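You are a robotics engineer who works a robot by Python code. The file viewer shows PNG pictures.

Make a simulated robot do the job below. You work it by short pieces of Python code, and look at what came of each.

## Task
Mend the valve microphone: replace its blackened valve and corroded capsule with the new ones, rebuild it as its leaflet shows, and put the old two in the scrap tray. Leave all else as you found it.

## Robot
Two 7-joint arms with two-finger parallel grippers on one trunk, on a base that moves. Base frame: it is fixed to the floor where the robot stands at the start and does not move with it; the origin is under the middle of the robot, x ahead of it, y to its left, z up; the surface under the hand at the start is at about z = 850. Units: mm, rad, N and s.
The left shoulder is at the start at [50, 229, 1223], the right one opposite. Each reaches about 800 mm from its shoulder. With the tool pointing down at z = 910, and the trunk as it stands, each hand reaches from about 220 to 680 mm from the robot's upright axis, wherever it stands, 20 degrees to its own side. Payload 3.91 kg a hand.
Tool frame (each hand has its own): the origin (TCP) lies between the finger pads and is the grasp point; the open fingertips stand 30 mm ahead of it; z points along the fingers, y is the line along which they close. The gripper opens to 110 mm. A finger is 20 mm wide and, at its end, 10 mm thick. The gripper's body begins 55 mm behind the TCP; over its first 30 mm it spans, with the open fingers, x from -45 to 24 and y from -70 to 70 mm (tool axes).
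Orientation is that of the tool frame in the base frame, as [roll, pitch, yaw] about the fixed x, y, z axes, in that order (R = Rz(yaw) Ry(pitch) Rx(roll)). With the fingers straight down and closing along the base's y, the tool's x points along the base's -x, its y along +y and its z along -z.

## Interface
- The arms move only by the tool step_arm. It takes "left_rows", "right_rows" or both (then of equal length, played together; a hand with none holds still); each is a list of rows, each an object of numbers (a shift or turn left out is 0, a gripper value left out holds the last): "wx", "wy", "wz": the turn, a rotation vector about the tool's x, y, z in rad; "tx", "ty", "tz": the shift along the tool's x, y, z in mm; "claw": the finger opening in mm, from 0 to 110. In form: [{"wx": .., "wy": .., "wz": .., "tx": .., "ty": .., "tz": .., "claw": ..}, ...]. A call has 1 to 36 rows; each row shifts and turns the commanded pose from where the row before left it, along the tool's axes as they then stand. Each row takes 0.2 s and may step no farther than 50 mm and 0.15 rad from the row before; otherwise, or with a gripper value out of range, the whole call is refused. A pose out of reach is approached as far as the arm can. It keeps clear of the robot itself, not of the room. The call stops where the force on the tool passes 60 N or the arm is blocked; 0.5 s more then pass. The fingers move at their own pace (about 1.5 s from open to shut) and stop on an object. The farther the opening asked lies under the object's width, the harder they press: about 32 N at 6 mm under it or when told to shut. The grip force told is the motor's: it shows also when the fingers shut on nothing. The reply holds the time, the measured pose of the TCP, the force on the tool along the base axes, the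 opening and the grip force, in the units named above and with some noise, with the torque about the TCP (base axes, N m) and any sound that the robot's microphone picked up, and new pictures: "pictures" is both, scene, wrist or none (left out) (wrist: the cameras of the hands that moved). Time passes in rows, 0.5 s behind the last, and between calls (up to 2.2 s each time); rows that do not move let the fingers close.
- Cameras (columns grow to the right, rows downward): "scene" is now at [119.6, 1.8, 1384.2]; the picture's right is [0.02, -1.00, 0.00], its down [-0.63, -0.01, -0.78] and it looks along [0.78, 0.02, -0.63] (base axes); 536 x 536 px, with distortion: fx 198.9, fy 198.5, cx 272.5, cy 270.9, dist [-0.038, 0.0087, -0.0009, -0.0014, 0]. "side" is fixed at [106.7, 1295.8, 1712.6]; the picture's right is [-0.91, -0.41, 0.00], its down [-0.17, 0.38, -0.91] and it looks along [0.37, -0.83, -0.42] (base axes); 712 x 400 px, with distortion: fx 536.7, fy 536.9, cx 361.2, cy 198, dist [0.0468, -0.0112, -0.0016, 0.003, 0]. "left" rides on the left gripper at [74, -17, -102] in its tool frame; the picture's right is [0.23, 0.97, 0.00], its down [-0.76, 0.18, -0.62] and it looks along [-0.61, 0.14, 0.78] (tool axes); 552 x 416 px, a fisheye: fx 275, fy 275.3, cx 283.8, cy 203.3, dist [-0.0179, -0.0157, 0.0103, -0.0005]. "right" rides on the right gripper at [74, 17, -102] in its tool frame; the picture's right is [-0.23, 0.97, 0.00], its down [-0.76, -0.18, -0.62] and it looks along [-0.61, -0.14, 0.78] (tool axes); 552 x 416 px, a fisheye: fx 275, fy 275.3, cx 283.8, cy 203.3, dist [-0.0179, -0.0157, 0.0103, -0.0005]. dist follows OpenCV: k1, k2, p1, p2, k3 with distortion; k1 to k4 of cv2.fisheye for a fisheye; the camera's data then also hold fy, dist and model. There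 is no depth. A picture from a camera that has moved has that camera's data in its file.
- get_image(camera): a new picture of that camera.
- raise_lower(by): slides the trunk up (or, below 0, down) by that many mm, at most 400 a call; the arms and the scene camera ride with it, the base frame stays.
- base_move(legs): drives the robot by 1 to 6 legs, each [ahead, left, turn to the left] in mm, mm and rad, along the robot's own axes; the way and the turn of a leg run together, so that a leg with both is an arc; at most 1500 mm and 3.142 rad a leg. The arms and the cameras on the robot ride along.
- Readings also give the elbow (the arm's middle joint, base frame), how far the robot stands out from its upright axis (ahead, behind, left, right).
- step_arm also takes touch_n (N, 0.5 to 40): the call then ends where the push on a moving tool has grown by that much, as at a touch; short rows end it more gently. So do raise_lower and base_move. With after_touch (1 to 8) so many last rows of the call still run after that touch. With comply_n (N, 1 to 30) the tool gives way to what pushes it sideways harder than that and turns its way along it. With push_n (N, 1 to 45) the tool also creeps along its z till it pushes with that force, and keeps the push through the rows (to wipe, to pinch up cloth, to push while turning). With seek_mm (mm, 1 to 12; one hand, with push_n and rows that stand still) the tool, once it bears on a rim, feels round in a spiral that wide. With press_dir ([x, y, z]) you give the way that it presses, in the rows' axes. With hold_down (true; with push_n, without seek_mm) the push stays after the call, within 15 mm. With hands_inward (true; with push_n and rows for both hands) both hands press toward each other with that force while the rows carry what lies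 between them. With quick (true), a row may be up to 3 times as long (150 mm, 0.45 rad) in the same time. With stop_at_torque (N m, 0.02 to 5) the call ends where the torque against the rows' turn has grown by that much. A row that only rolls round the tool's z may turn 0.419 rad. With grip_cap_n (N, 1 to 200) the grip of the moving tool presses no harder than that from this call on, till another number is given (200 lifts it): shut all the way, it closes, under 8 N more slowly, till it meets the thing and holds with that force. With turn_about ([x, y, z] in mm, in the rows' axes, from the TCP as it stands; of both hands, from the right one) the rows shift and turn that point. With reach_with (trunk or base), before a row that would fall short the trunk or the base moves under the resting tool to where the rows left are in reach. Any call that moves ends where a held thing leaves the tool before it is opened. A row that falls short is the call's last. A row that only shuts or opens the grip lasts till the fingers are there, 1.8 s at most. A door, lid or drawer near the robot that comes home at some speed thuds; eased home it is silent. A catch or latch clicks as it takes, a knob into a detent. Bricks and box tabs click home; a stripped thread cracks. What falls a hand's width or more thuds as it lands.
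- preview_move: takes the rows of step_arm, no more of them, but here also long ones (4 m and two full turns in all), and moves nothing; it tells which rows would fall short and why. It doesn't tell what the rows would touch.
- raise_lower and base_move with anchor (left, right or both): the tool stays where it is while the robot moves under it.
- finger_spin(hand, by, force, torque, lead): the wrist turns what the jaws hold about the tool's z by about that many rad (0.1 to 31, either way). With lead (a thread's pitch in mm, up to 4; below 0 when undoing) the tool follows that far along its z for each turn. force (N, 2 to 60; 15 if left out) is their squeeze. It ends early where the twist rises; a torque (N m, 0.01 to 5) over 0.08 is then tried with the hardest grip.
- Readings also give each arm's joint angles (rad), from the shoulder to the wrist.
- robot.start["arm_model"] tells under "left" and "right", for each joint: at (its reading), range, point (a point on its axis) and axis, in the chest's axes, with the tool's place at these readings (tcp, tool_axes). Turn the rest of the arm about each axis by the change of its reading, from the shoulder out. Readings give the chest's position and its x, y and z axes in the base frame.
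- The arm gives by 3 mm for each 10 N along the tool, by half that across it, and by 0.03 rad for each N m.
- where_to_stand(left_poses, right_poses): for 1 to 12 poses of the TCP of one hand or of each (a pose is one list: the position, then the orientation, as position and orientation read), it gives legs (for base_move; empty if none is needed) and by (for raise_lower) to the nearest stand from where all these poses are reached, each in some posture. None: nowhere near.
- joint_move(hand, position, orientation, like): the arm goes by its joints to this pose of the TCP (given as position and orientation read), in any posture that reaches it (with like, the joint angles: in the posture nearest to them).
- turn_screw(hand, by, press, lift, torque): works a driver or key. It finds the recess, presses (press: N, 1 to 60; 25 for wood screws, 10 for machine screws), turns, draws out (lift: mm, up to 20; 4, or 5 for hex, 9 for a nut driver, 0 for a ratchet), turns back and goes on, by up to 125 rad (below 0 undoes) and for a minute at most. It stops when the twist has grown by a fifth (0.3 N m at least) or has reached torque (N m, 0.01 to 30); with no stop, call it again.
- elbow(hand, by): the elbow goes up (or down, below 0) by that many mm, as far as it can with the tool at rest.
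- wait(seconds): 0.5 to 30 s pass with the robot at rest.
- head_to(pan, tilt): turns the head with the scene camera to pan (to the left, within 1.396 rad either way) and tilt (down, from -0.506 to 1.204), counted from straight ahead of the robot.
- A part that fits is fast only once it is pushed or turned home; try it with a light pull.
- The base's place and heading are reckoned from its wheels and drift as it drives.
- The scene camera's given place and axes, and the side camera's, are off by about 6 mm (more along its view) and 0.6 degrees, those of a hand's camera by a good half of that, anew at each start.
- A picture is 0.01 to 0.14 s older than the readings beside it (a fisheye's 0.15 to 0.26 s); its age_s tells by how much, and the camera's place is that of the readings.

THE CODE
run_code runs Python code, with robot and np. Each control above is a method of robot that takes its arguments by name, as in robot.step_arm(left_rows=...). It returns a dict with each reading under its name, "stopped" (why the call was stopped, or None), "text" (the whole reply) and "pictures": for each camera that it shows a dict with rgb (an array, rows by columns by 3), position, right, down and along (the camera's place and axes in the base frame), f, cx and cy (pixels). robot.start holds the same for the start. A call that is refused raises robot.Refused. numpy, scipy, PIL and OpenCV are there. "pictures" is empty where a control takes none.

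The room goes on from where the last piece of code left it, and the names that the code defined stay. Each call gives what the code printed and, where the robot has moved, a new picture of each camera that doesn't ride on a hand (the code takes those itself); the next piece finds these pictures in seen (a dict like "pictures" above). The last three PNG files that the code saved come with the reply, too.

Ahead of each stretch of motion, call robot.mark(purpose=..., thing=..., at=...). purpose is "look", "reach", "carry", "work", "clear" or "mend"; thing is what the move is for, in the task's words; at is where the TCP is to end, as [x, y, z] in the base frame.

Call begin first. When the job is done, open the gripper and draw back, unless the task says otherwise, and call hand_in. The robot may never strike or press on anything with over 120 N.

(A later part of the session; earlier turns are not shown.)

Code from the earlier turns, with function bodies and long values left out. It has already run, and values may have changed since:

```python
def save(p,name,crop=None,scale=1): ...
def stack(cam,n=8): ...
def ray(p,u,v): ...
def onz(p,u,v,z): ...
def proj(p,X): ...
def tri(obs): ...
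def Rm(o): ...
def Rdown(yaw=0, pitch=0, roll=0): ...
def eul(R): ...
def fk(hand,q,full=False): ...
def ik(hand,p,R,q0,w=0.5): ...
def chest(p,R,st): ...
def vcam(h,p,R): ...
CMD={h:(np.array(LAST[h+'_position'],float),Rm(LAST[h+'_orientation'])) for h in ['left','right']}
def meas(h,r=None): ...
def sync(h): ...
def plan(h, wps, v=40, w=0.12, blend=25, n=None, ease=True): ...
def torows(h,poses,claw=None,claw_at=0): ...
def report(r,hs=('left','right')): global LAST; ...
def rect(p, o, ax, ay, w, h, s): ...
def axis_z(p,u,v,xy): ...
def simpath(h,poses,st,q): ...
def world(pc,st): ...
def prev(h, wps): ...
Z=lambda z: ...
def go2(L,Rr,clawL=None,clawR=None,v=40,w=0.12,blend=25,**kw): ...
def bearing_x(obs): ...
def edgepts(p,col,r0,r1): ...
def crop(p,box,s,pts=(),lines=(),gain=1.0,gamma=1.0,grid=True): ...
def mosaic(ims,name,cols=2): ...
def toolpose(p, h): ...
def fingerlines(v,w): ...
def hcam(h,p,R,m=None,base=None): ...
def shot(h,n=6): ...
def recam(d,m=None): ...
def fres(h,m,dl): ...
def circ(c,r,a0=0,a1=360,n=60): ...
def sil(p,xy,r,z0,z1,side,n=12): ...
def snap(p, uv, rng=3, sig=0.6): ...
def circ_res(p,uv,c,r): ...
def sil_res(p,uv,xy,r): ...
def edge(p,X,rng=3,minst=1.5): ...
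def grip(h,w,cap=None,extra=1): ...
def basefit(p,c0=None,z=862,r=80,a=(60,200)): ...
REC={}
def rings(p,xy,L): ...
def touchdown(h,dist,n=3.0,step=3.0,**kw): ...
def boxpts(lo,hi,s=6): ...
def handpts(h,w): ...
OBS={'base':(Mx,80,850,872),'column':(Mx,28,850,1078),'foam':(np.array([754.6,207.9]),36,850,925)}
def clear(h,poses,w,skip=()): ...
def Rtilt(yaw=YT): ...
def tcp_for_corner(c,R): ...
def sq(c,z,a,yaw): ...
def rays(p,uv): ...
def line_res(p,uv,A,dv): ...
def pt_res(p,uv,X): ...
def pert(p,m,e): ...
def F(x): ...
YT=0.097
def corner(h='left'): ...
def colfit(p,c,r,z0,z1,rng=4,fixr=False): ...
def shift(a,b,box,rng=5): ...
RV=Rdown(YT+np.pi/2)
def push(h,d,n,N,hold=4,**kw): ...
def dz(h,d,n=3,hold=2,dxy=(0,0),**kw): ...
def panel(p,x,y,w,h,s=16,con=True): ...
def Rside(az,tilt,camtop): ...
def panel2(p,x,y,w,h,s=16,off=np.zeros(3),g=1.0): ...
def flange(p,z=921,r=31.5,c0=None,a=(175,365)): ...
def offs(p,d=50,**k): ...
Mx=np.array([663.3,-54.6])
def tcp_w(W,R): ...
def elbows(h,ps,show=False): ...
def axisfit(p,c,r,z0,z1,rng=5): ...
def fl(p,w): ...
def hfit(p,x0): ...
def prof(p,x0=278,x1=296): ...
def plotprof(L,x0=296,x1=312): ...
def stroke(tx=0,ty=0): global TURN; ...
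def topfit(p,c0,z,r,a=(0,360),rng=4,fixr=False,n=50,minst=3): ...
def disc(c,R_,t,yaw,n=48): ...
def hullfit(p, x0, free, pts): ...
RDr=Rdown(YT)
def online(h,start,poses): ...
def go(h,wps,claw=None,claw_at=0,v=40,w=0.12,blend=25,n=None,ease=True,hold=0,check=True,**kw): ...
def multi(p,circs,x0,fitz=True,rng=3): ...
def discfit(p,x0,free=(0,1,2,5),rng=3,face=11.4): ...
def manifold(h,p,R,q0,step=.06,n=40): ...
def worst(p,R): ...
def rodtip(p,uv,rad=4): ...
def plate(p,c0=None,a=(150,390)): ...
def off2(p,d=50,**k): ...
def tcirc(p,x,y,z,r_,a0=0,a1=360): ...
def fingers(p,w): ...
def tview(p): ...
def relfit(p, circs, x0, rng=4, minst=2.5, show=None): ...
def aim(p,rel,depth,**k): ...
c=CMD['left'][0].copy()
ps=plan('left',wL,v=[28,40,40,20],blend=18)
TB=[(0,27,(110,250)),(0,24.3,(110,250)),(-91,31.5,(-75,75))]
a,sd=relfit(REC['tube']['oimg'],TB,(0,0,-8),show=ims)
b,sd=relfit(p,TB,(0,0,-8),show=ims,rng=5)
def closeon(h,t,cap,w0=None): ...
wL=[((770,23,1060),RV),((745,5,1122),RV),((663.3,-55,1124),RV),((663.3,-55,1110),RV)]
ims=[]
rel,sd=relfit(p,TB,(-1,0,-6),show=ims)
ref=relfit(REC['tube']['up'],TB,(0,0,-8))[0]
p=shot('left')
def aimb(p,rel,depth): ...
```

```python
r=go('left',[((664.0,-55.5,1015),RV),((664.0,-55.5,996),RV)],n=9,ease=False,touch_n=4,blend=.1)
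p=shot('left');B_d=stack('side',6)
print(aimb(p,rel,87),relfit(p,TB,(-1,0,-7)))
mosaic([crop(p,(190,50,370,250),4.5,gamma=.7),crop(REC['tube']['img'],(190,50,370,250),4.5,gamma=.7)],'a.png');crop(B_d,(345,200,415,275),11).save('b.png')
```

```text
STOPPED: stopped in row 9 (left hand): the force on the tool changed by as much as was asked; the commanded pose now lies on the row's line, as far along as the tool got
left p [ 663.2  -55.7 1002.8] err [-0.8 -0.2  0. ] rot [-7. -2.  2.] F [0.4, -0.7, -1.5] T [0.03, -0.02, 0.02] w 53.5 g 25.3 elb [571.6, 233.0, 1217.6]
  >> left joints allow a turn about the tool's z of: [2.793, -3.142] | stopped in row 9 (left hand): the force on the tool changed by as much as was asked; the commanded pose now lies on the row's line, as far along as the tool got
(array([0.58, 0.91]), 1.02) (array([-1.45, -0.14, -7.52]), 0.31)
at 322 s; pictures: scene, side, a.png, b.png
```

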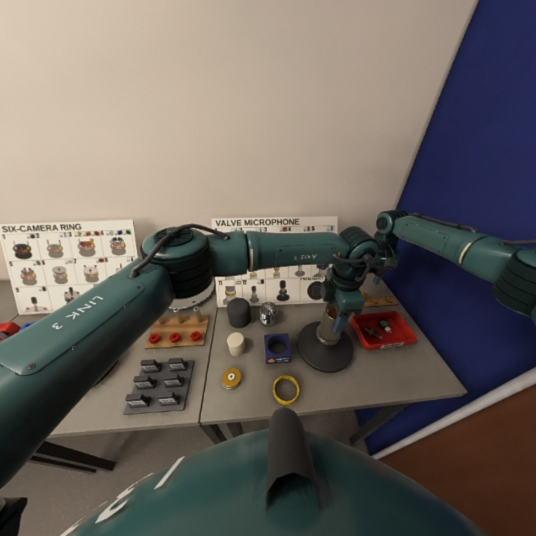

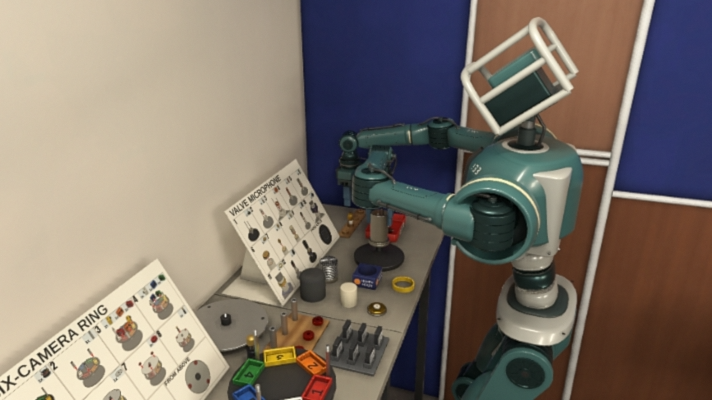

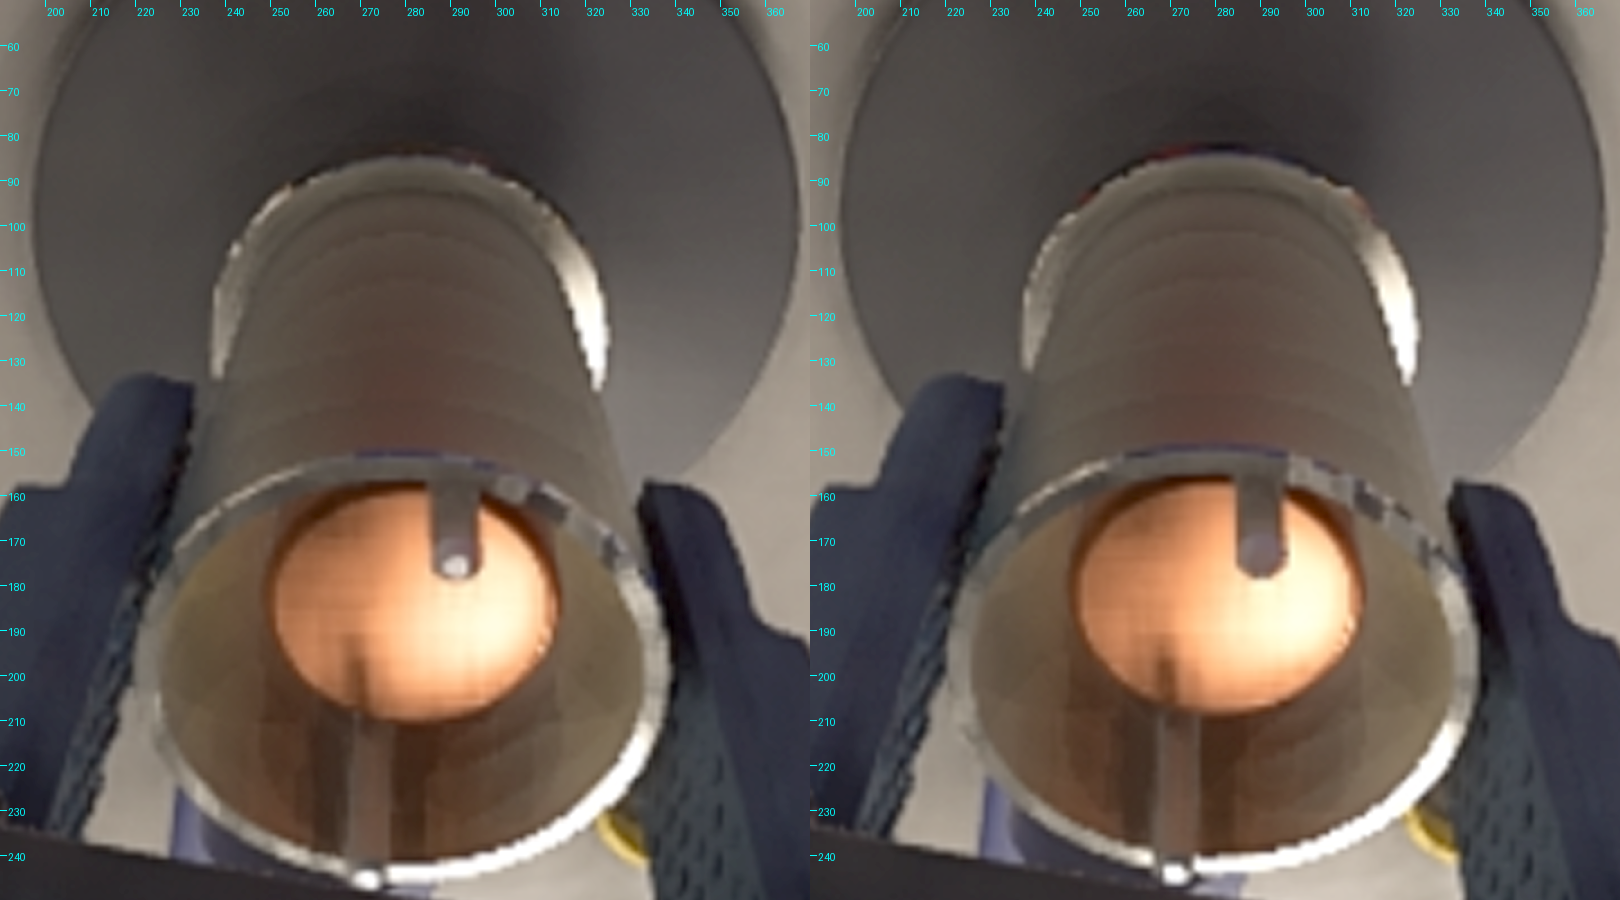

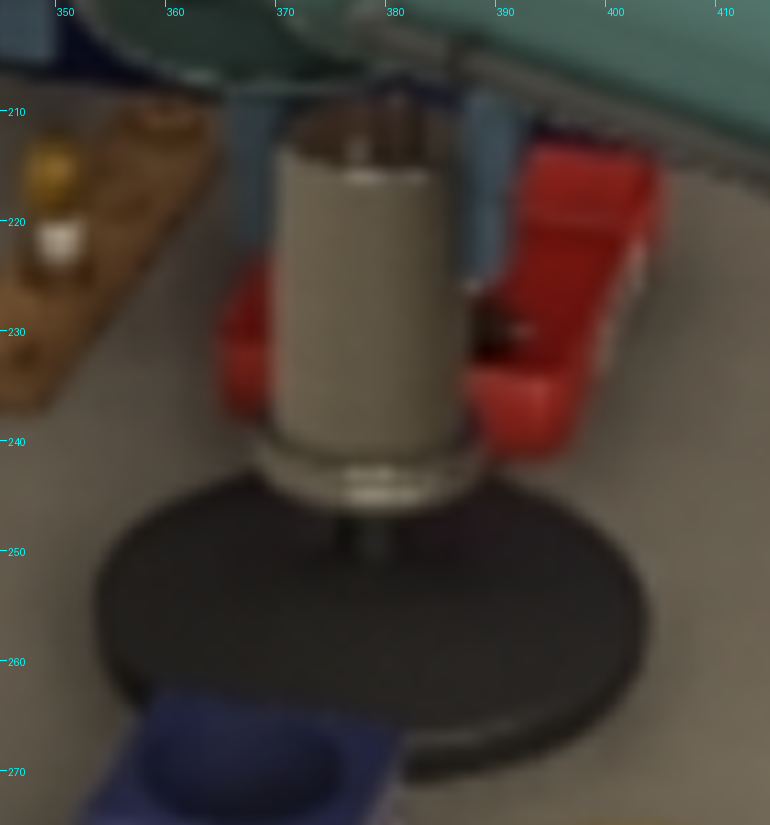

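```python
robot.mark(purpose='clear',thing='body tube',at=[664,-55,1060])
r=robot.step_arm(left_rows=[dict(tz=0.6),dict(claw=64)]);CMD['left']=(CMD['left'][0]-Z(.6),RV);report(r,['left'])
REC['tube']['done']=shot('left');del OBS['tube'],OBS['shield'];OBS['column']=(np.array(Mx),27,850,1016)
c=CMD['left'][0].copy()
robot.mark(purpose='reach',thing='deck',at=[565,200.5,883])
wL=[(c*[1,1,0]+Z(1064),RV),((600,120,1045),RV),((565,200.7,960),RV),((565,200.7,893),RV)]
ps=plan('left',wL,v=[28,42,42,22],blend=20);print(len(ps),clear('left',ps[4:],64,skip=('deck',)))
r=go('left',wL,v=[28,42,42,22],blend=20,hold=1)
p=shot('left');ims=[]
DK=[(0,23.5,(0,360)),(3,7.7,(0,360)),(3,3.15,(0,360))]
a,sd=relfit(REC['deck']['oimg'],DK,(0,0,26),show=ims);print('ref open',a,sd)
b,sd=relfit(p,DK,(0,0,33),show=ims,rng=5);print('now',b,sd)
for k,z in (('timg',25),('held',25),('up',25),('img',22),('open',22),('above',38)): print(k,relfit(REC['deck'][k],DK,(0,0,z)),REC['deck'][k]['tcp'][2])
mosaic(ims,'a.png')
```

```text
left p [ 663.4  -55.7 1002.5] err [-0.6 -0.2  0.3] rot [-7. -2.  3.] F [-0.6, -0.6, 0.0] T [0.01, 0.01, -0.03] w 64.0 g 0.2 elb [571.6, 229.7, 1216.6]
  >> left joints allow a turn about the tool's z of: [2.793, -3.142]
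15 {('fing', 'table'): 13.0, ('fing', 'cap'): 7.1}
left p [562.1 201.8 895.1] err [-2.9  1.1  2.1] rot [-5. -1.  2.] F [1.7, 0.1, -0.6] T [0.02, -0.04, -0.03] w 64.0 g 0.1 elb [528.5, 487.5, 1168.1]
  >> left joints allow a turn about the tool's z of: [3.142, -3.316]
ref open [-0.38  0.75 24.22] 0.25
now [ 1.72 -2.12 32.02] 0.3
timg (array([-0.29, -0.19, 25.63]), 0.23) 886.3
held (array([-0.25, -0.2 , 25.59]), 0.21) 895.1
up (array([ 0.02, -0.21, 25.08]), 0.21) 1060.1
img (array([ 0.5 , -0.31, 21.92]), 0.25) 1044.2
open (array([ 0.8 ,  0.25, 22.23]), 0.24) 1044.5
above (array([ 0.42, -0.36, 37.84]), 0.26) 1060.5
at 326 s; pictures: scene, side, a.png
```

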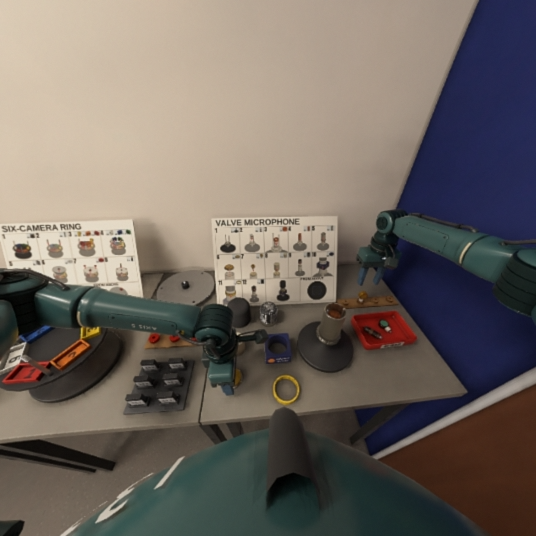

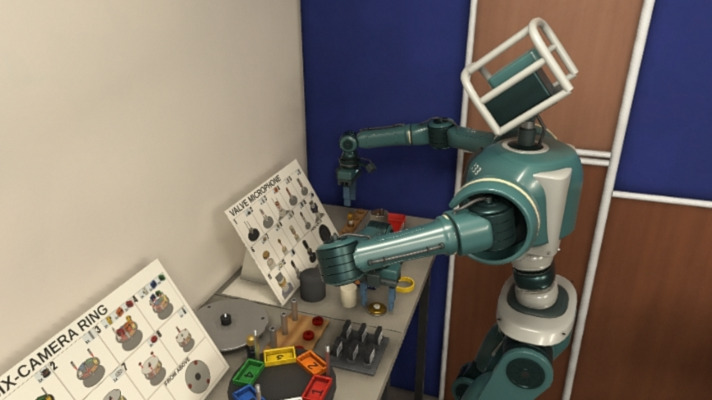

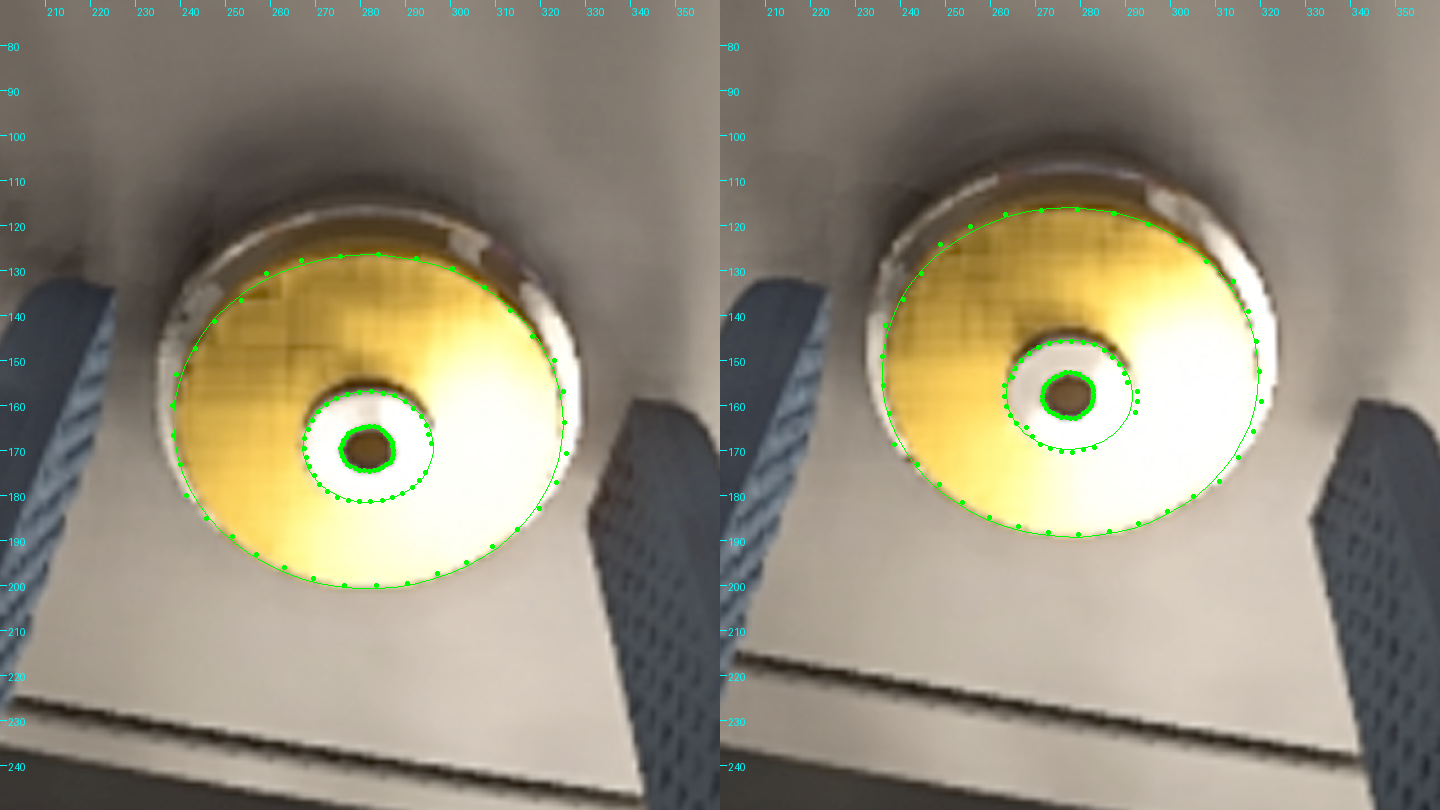

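```python
c=CMD['left'][0]+RV@[1.3,-1.7,10.8]
r=go('left',[(c,RV)],n=5,ease=False,touch_n=2)
p=shot('left');b,sd=relfit(p,DK,(0,0,21),rng=5);print('now',b,sd)
```

```text
left p [565.3 197.8 880.8] err [-1.52 -1.77 -1.4 ] rot [-5. -1.  2.] F [-0.5, -0.5, -0.5] T [-0.06, 0.04, 0.0] w 64.0 g 0.0 elb [528.9, 484.0, 1160.1]
  >> left joints allow a turn about the tool's z of: [3.142, -3.491]
now [-1.95  1.42 18.65] 0.29
at 327 s; pictures: scene, side
```

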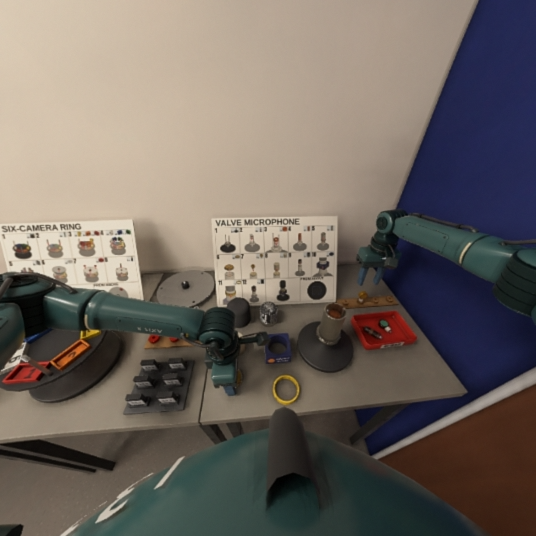

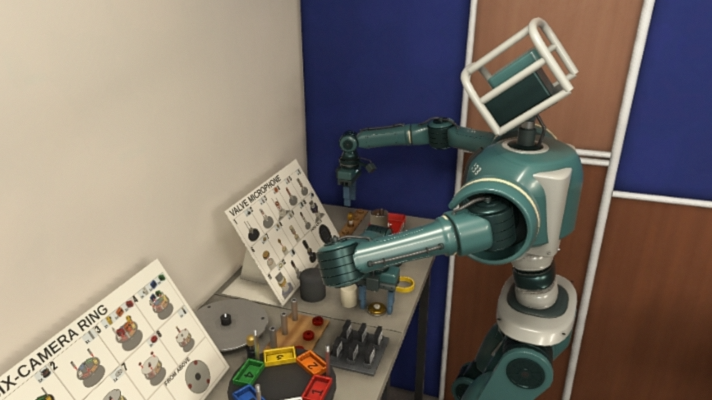

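```python
r=go('left',[(CMD['left'][0]+RV@[-1.2,.9,-1.6],RV)],n=1,ease=False,hold=1,claw=59)
p=shot('left');b,sd=relfit(p,DK,(0,0,21),rng=5);print('now',b,sd)
if 19.5<b[2]<22 and abs(b[1])<1.5:
    grip('left',0,cap=40);p=shot('left');ims=[];print(relfit(p,DK,(0,0,21),rng=5,show=ims));ims[0].save('a.png')
```

```text
left p [565.3 200.2 881.5] err [-0.51 -0.48 -2.3 ] rot [-8. -2.  1.] F [0.0, -0.1, 0.2] T [0.03, -0.01, 0.0] w 58.7 g 0.0 elb [528.1, 486.5, 1163.4]
  >> left joints allow a turn about the tool's z of: [3.142, -3.491]
now [-0.78  0.31 18.14] 0.28
at 328 s; pictures: scene, side
```

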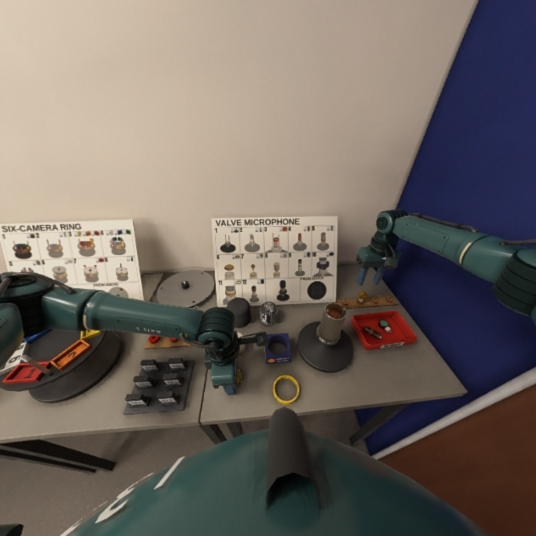

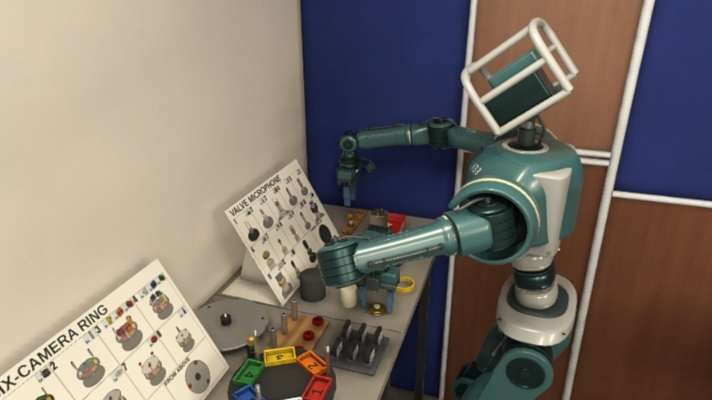

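```python
closeon('left',(-.3,0.1,-2.2),40,57)
p=shot('left');ims=[];relD,sd=relfit(p,DK,(0,0,21),rng=5,show=ims);print(relD,sd);ims[0].save('a.png')
```

```text
left p [565.2 200.  882.9] err [-0.48 -0.97 -3.1 ] rot [-8. -2.  1.] F [-0.2, -0.8, -0.7] T [-0.02, 0.0, -0.02] w 52.7 g 31.8 elb [528.2, 488.1, 1161.8]
  >> left joints allow a turn about the tool's z of: [3.142, -3.491]
[-1.35 -0.1  21.65] 0.24
at 329 s; pictures: scene, side, a.png
```

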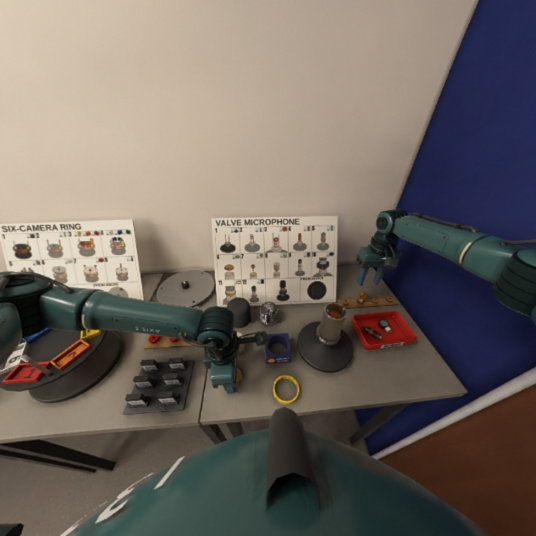

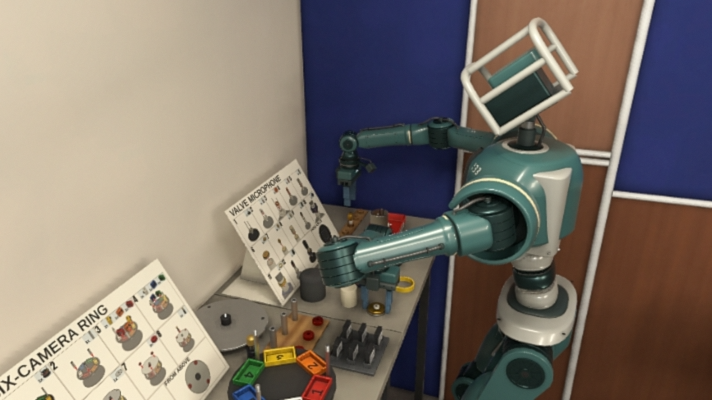

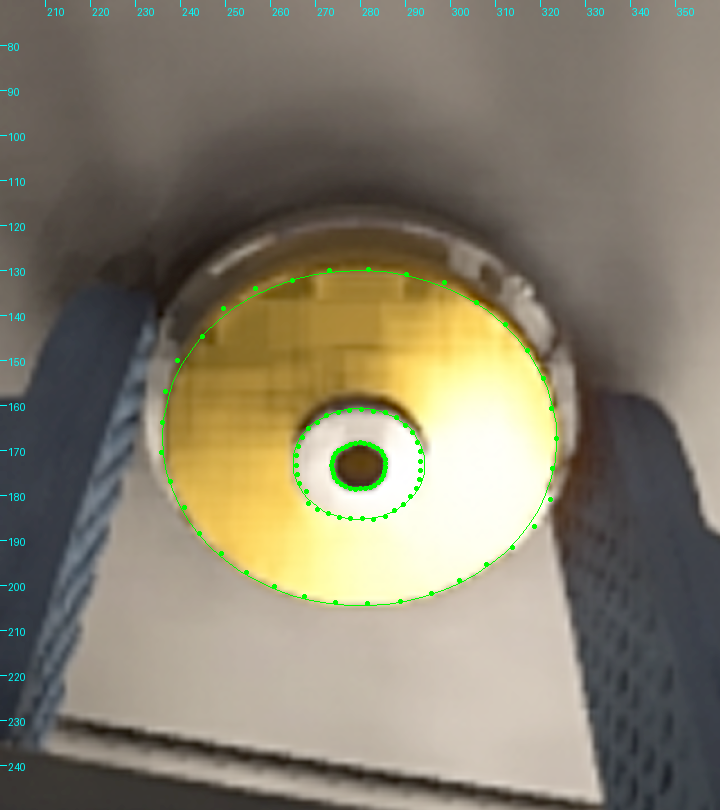

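```python
robot.mark(purpose='carry',thing='deck',at=[663.5,-56,1044])
wL=[(CMD['left'][0]+Z(75),RV),((600,110,1062),RV),((663.6,-56.6,1076),RV),((663.6,-56.6,1056),RV)]
r=go('left',wL,v=[28,36,36,9],blend=22,hold=2)
def deckoff(p,z0,rel=None):
    if rel is None: rel,sd=relfit(p,DK,(0,0,z0),rng=4)
    c,e=flange(p);X=p['tcp']+p['R']@[rel[0],rel[1],rel[2]+10.6];return (X[:2]-c).round(2),rel,e
for k,z in (('img',22),('open',22),('above',38)): print(k,deckoff(REC['deck'][k],z))
p=shot('left');print('now',deckoff(p,21.6))
crop(p,(200,50,360,230),5.5,gamma=.7).save('a.png')
```

```text
left p [ 663.1  -55.3 1057.8] err [-0.5  1.3  1.8] rot [-8. -2.  1.] F [-0.4, -1.0, -0.4] T [0.01, 0.02, 0.04] w 52.7 g 31.9 elb [572.7, 233.4, 1246.0]
  >> left joints allow a turn about the tool's z of: [2.793, -3.142]
img (array([0.18, 1.  ]), array([ 0.5 , -0.31, 21.92]), 0.45)
open (array([-0.11,  0.89]), array([ 0.8 ,  0.25, 22.23]), 0.52)
above (array([0.07, 0.58]), array([ 0.42, -0.36, 37.84]), 0.44)
now (array([-1.51, -0.16]), array([-0.99, -0.17, 21.04]), 0.56)
at 333 s; pictures: scene, side, a.png
```

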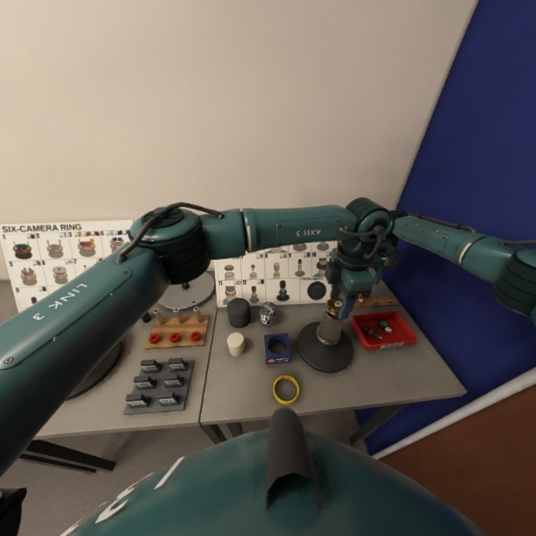

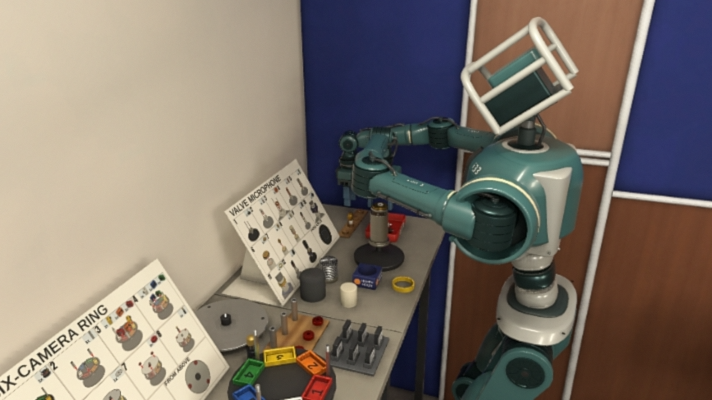

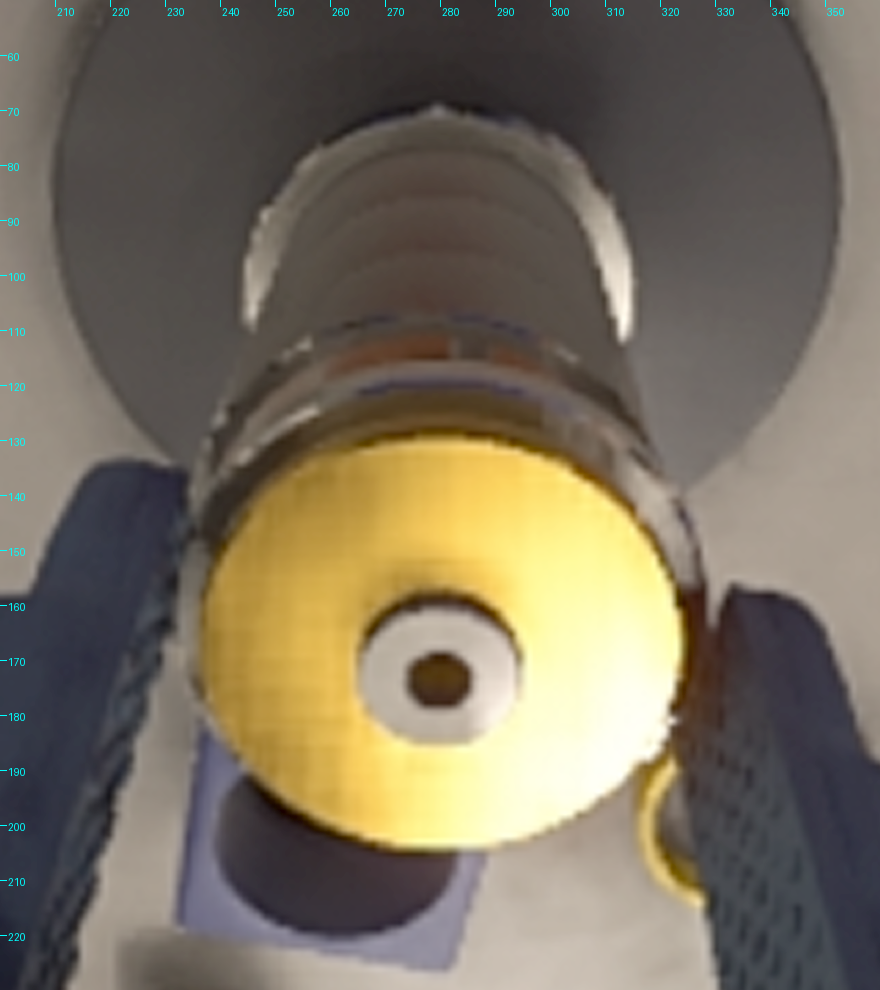

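```python
r=go('left',[((664.5,-55.9,1050),RV)],n=3,ease=False,hold=1)
p=shot('left');print('now',deckoff(p,21.6))
```

```text
left p [ 663.1  -55.7 1049.5] err [-1.4  0.2 -0.5] rot [-8. -2.  1.] F [-0.2, -0.2, -0.8] T [0.0, 0.01, 0.03] w 52.7 g 31.6 elb [572.1, 229.4, 1243.0]
  >> left joints allow a turn about the tool's z of: [2.793, -3.142]
now (array([-0.58, -0.28]), array([-1.03, -0.17, 21.13]), 0.39)
at 334 s; pictures: scene, side
```

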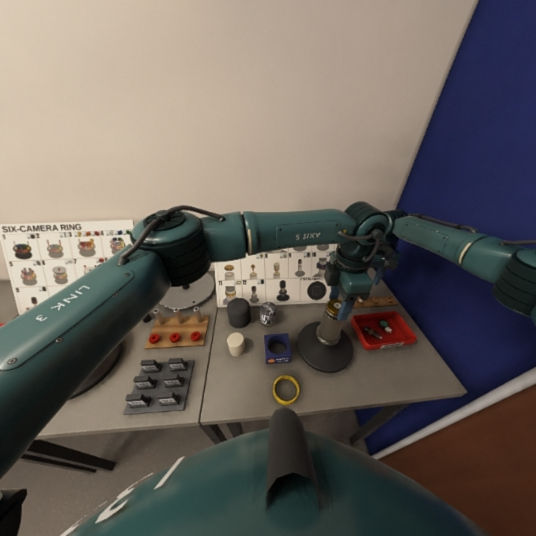

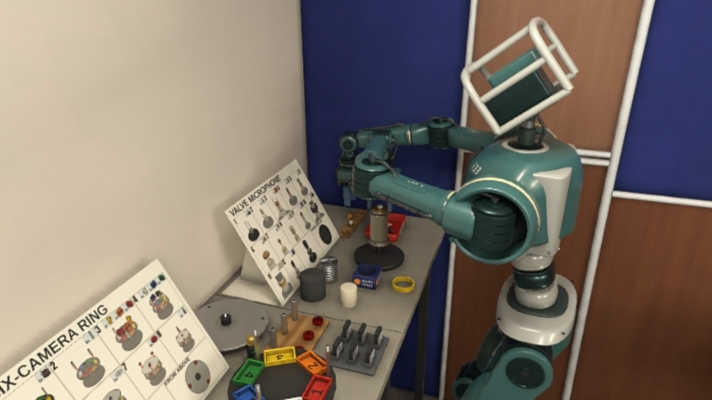

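```python
robot.mark(purpose='work',thing='deck',at=[663.5,-55,1043])
r=go('left',[((664.7,-55.0,1049.5),RV)],n=1,ease=False,hold=1)
p=shot('left');print('now',deckoff(p,21.6))
r=robot.step_arm(left_rows=[dict()]*4,push_n=12,seek_mm=2.5);report(r,['left']);sync('left')
p=shot('left');print('now',deckoff(p,21.6));B_d=stack('side',8)
mosaic([crop(p,(200,50,360,230),4.5,gamma=.7),crop(REC['deck']['img'],(200,50,360,230),4.5,gamma=.7)],'a.png');crop(B_d,(350,185,410,245),12).save('b.png')
```

```text
left p [ 664.3  -54.4 1050.8] err [-0.4  0.6  1.3] rot [-8. -2.  1.] F [0.8, -0.8, -0.7] T [-0.01, -0.01, 0.03] w 52.7 g 31.7 elb [573.6, 231.8, 1241.1]
  >> left joints allow a turn about the tool's z of: [2.793, -3.142]
now (array([0.8 , 0.52]), array([-0.88, -0.22, 20.87]), 0.56)
STOPPED: stopped in row 4 (left hand): it sank and bears again, or is held from two sides; the commanded pose is now the measured one
left p [ 663.   -55.2 1042.5] err [-1.7 -0.2 -7. ] rot [-6. -2.  1.] F [-3.3, 0.6, -0.3] T [0.06, 0.02, 0.06] w 52.7 g 32.1 elb [572.5, 235.5, 1239.1]
  >> left joints allow a turn about the tool's z of: [2.793, -3.142] | the left tool went since the first touch: [-0.4, 0.2, -0.8] | heard: snap | stopped in row 4 (left hand): it sank and bears again, or is held from two sides; the commanded pose is now the measured one
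now (array([-0.57,  0.33]), array([-1.05, -0.18, 21.15]), 0.43)
at 336 s; pictures: scene, side, a.png, b.png
```

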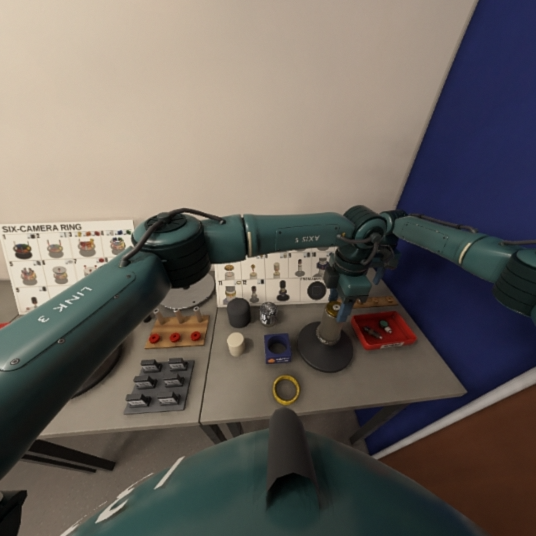

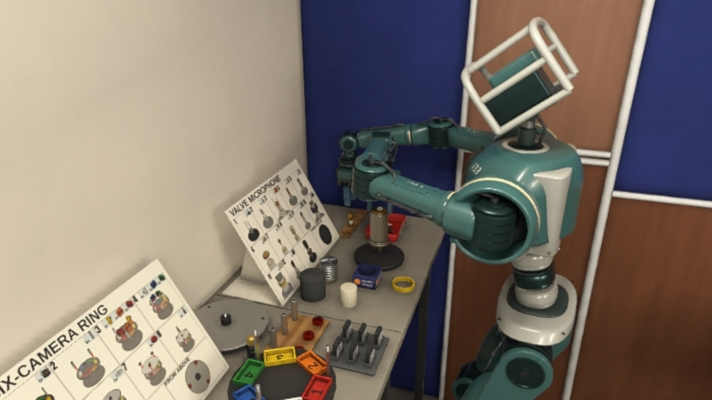

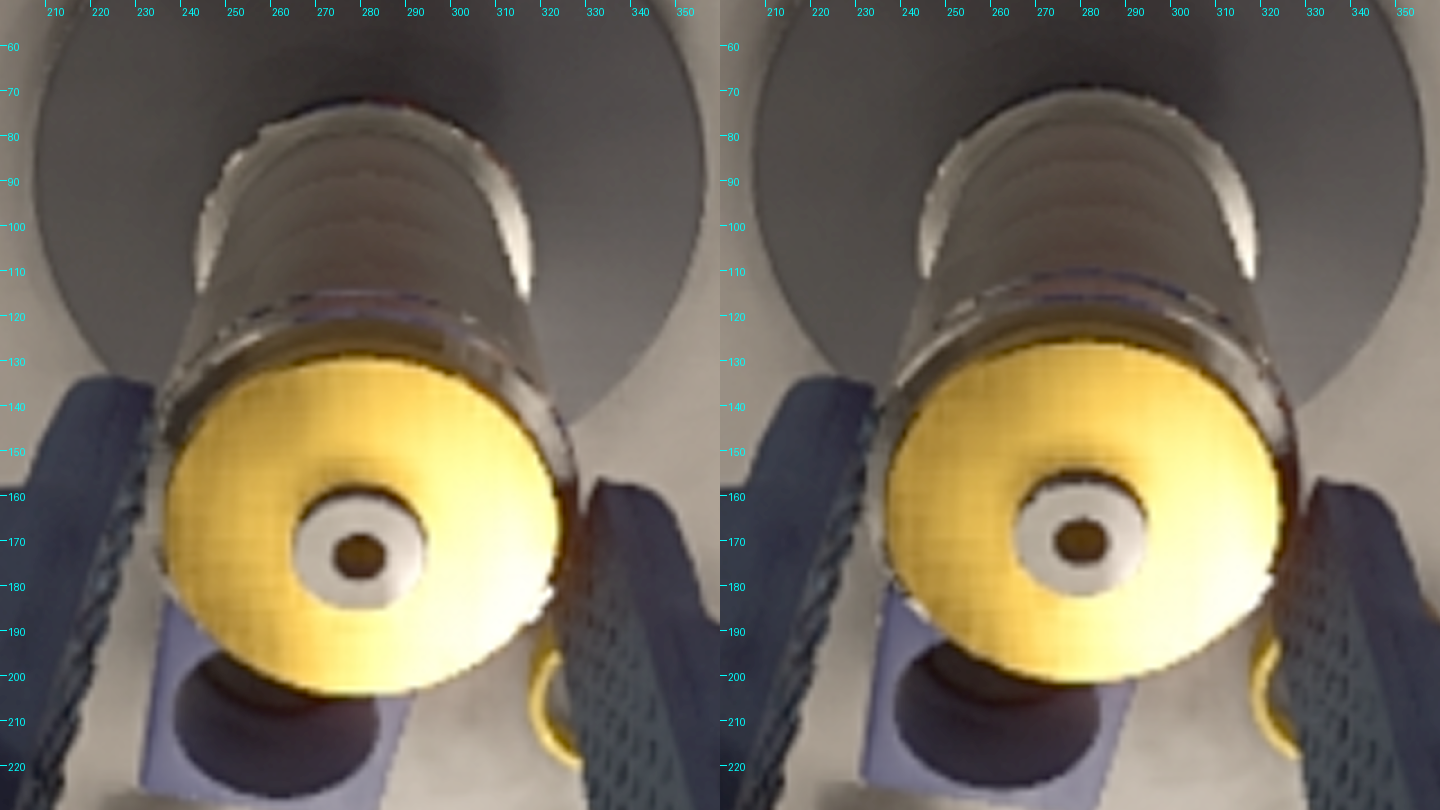

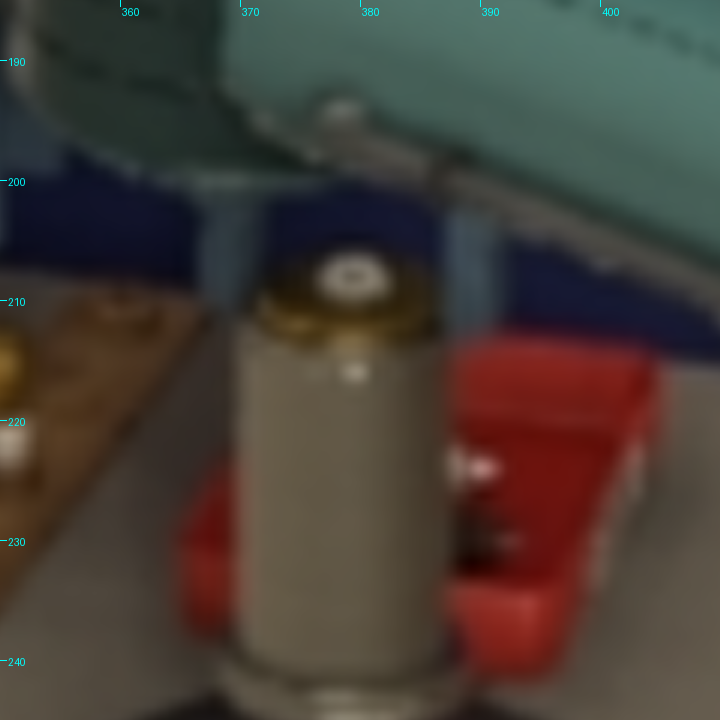

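```python
r=go('left',[(CMD['left'][0]+[-.4,0,3],None)],n=6,ease=False,touch_n=3.5,check=False)
p=shot('left');print('now',deckoff(p,21.6))
SP4=shot('right',10)
for fr in ((0,1,5),(0,1,2,5)):
    x,sd,e=discfit(SP4,[835,-213.8,890.3,14.4,11.9,YT],free=fr);print(x,round(x[5],3),sd,SP4['R'].T@(x[:3]-SP4['tcp']))
for k in ('top',):
    qq=REC['capsule0'][k];x,sd,e=discfit(qq,[663,-54,1050,14.4,11.9,YT],free=(0,1,2,5));print(k,x,round(x[5],3),sd,qq['R'].T@(x[:3]-qq['tcp']))
for k in ('img','up16'):
    qq=REC['capsule0'][k];x,sd,e=discfit(qq,[*(qq['tcp']+qq['R']@[-2,0,14]),14.4,11.9,YT],free=(0,1,2,5));print(k,x,round(x[5],3),sd,qq['R'].T@(x[:3]-qq['tcp']))
print(SP4['tcp'],CMD['right'][0])
```

```text
STOPPED: stopped in row 6 (left hand): the force on the tool changed by as much as was asked; the commanded pose now lies on the row's line, as far along as the tool got
left p [ 663.   -55.3 1042.5] err [ 0.  -0.1  0. ] rot [ 0. -0. -0.] F [-0.1, 0.6, -0.3] T [0.04, -0.02, 0.02] w 52.7 g 31.9 elb [574.1, 231.9, 1237.0]
  >> left joints allow a turn about the tool's z of: [2.793, -3.142] | stopped in row 6 (left hand): the force on the tool changed by as much as was asked; the commanded pose now lies on the row's line, as far along as the tool got
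now (array([-0.53,  0.29]), array([-1.04, -0.2 , 21.11]), 0.41)
[ 836.82 -213.93  890.3    14.4    11.9     0.11] 0.114 0.28 [ 1.68  0.19 85.21]
[ 836.66 -213.9   890.72   14.4    11.9     0.11] 0.114 0.29 [ 1.84  0.23 84.79]
top [ 662.18  -53.68 1051.65   14.4    11.9     0.11] 0.112 0.43 [-1.1   1.44 51.66]
img [ 662.57  -53.4  1051.26   14.4    11.9     0.12] 0.122 0.68 [-0.69  0.2  11.04]
up16 [ 662.94  -53.39 1068.37   14.4    11.9     0.11] 0.112 0.74 [-0.36  0.33 10.44]
[ 838.6 -213.2  975.5] [ 835.5 -213.5  975. ]
at 338 s; pictures: scene, side
```

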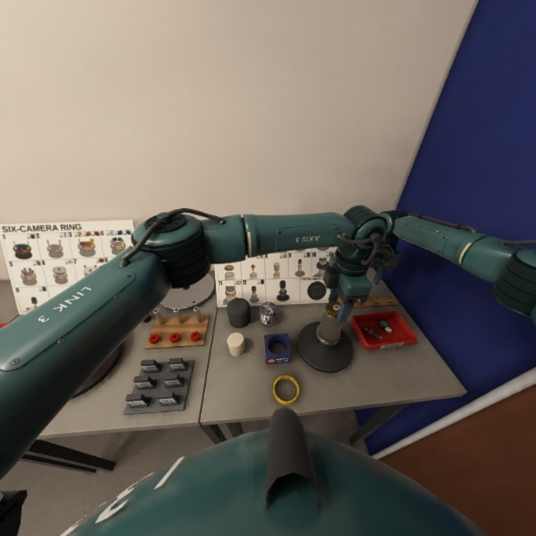

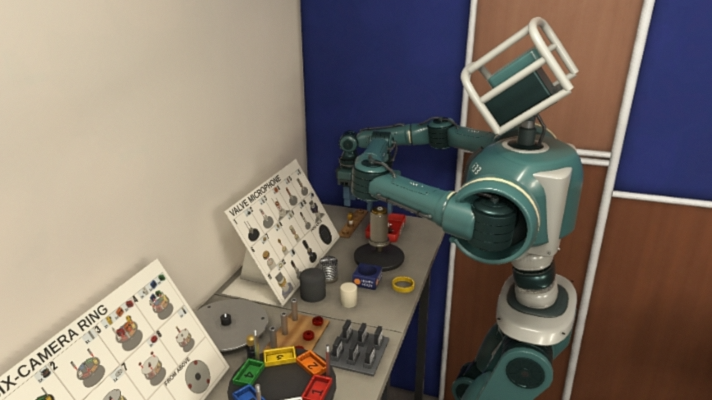

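```python
robot.mark(purpose='clear',thing='deck',at=[663,-55,1080])
grip('left',62,extra=0)
REC['deck']['done']=shot('left');del OBS['deck']
c=CMD['left'][0].copy()
wL=[(c*[1,1,0]+Z(1078),RV),((652,150,1050),RV),((648.5,200.5,975),RV),((648.5,200.5,901),RV)]
a=plan('left',wL,v=[22,42,42,22],blend=16);print(clear('left',a[4:],62,skip=('cap',)))
tR=CMD['right'][0]+RDr@[1.0,0,73.5]
b=plan('right',[(tR+Z(50),RDr),(tR,RDr)],v=14,blend=8);print(elbows('right',b),clear('right',b,44,skip=('capsN','valveN')))
n=len(a)+1;a+=[a[-1]];b+=[b[-1]]*(n-len(b))
rows=dict(left_rows=torows('left',a),right_rows=torows('right',b))
t=robot.preview_move(**rows)['text'];assert 'every row' in t,t
robot.mark(purpose='reach',thing='new capsule and inner cap',at=[float(x) for x in tR.round()])
r=robot.step_arm(**rows);CMD['left']=a[-1];CMD['right']=b[-1];report(r)
p=shot('right',10);x,sd,e=discfit(p,[*(p['tcp']+p['R']@[0,0,11]),14.4,11.9,YT],free=(0,1,2,5),rng=5);print(x,round(x[5],3),sd,p['R'].T@(x[:3]-p['tcp']))
q=shot('left')
a_,b_=disc(x[:3],*x[3:])
mosaic([crop(p,(215,90,365,240),5,pts=e,lines=[proj(p,a_),proj(p,b_)],gamma=.7),crop(q,(200,90,360,240),5,gamma=.7)],'a.png')
```

```text
left p [ 663.4  -56.3 1042.9] err [ 0.4 -1.1  0.4] rot [-2. -2.  3.] F [-0.9, 0.5, 0.4] T [-0.01, 0.03, 0.0] w 61.7 g 0.1 elb [574.9, 231.3, 1237.6]
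  >> left joints allow a turn about the tool's z of: [2.793, -3.142]
{('fing', 'table'): 21.0, ('fing', 'foam'): 18.3}
('elbow end [ 550. -270. 1171.], wall margin 34, low 1171, err 0.0', np.float64(33.81069138388102)) {('fing', 'table'): 21.5}
left p [649.4 200.3 901.9] err [ 0.9 -0.2  0.9] rot [-1.  1.  2.] F [-0.4, 0.0, 0.3] T [-0.03, 0.02, 0.02] w 61.7 g 0.0 elb [540.1, 469.3, 1169.7]
right p [ 835.3 -212.3  902.3] err [0.8 1.3 0.8] rot [-9.  1.  6.] F [-0.3, 0.0, -0.9] T [0.06, -0.01, 0.02] w 43.8 g 0.1 elb [548.4, -265.7, 1172.9]
  >> left joints allow a turn about the tool's z of: [2.793, -3.316] | right joints allow a turn about the tool's z of: [2.793, -3.142]
[ 833.34 -212.77  894.27   14.4    11.9     0.1 ] 0.102 0.5 [ 1.98 -0.2   8.03]
at 342 s; pictures: scene, side, a.png
```

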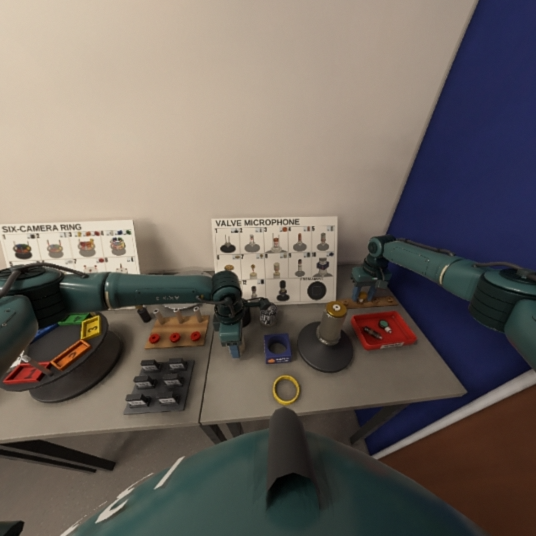

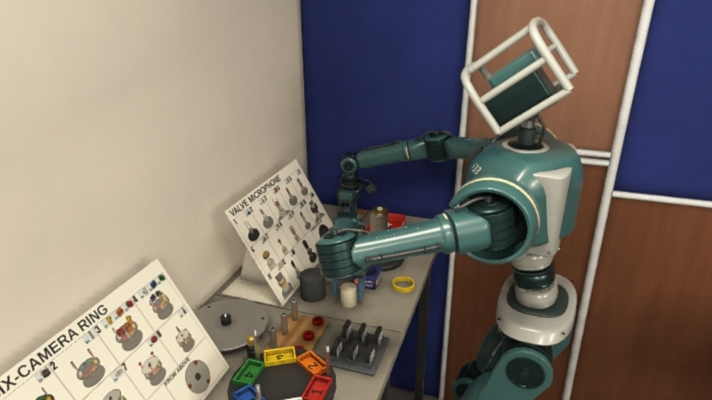

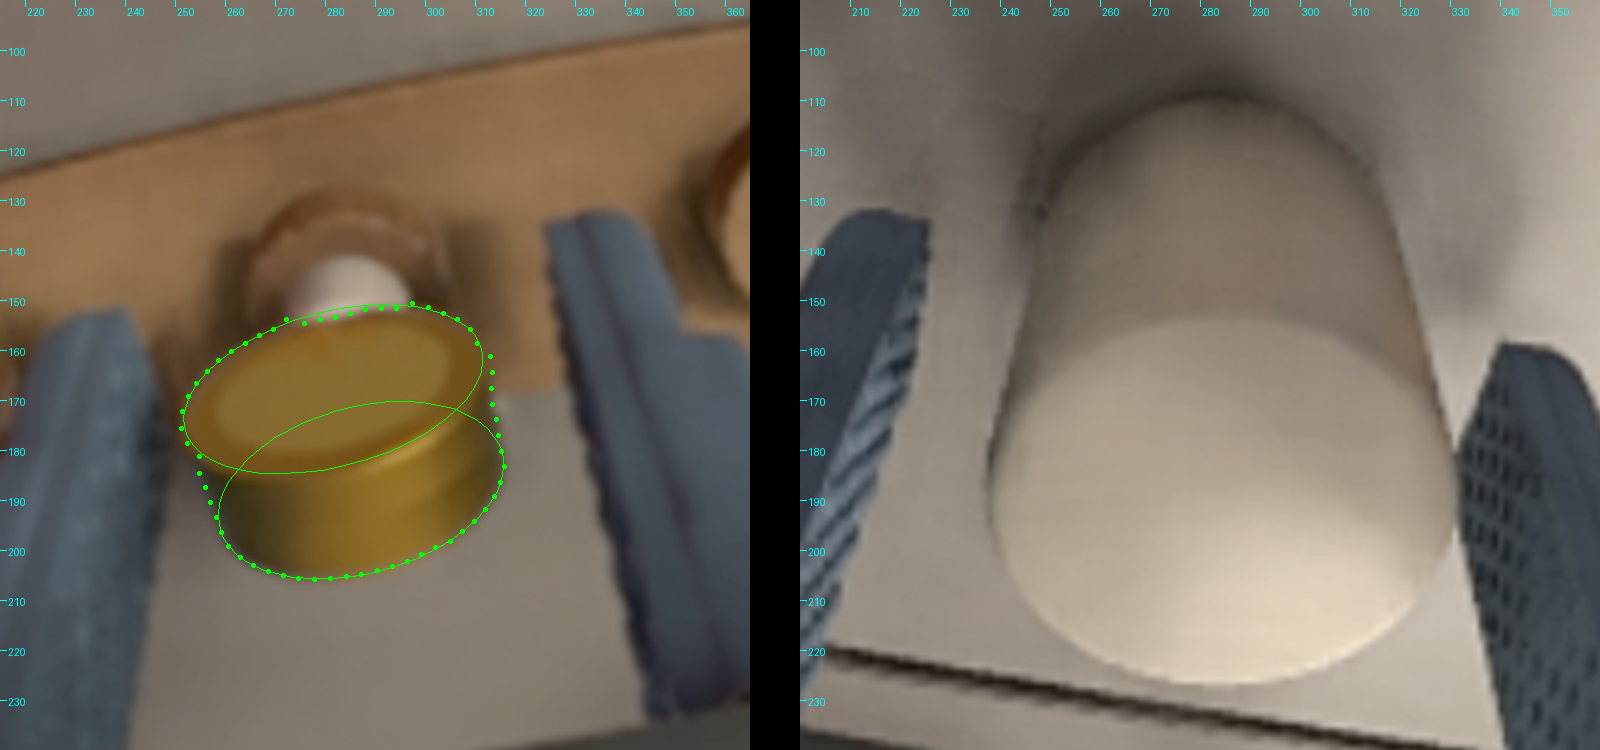

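```python
SP5=p
def holec(p,uv,z,r_=2.9):
    x,sd,e=topfit(p,onz(p,*uv,z),z,r_,rng=2,minst=1,n=24);return x,sd
print('SP4',holec(SP4,(220,123),865),holec(SP4,(352.5,95),865))
for uv in ((220,123),(352.5,95)):
    x,sd,e=topfit(SP4,onz(SP4,*uv,865),865,12,rng=2,minst=1);print(x,sd)
crop(p,(150,80,420,220),6,gamma=.7).save('a.png')
```

```text
SP4 (array([ 842.3 , -269.7 ,    3.08]), 0.05) (array([ 830.58, -158.36,    3.01]), 0.05)
[ 841.92 -269.22   11.89] 0.25
[ 829.89 -158.52   11.64] 0.45
at 342 s; pictures: a.png
```

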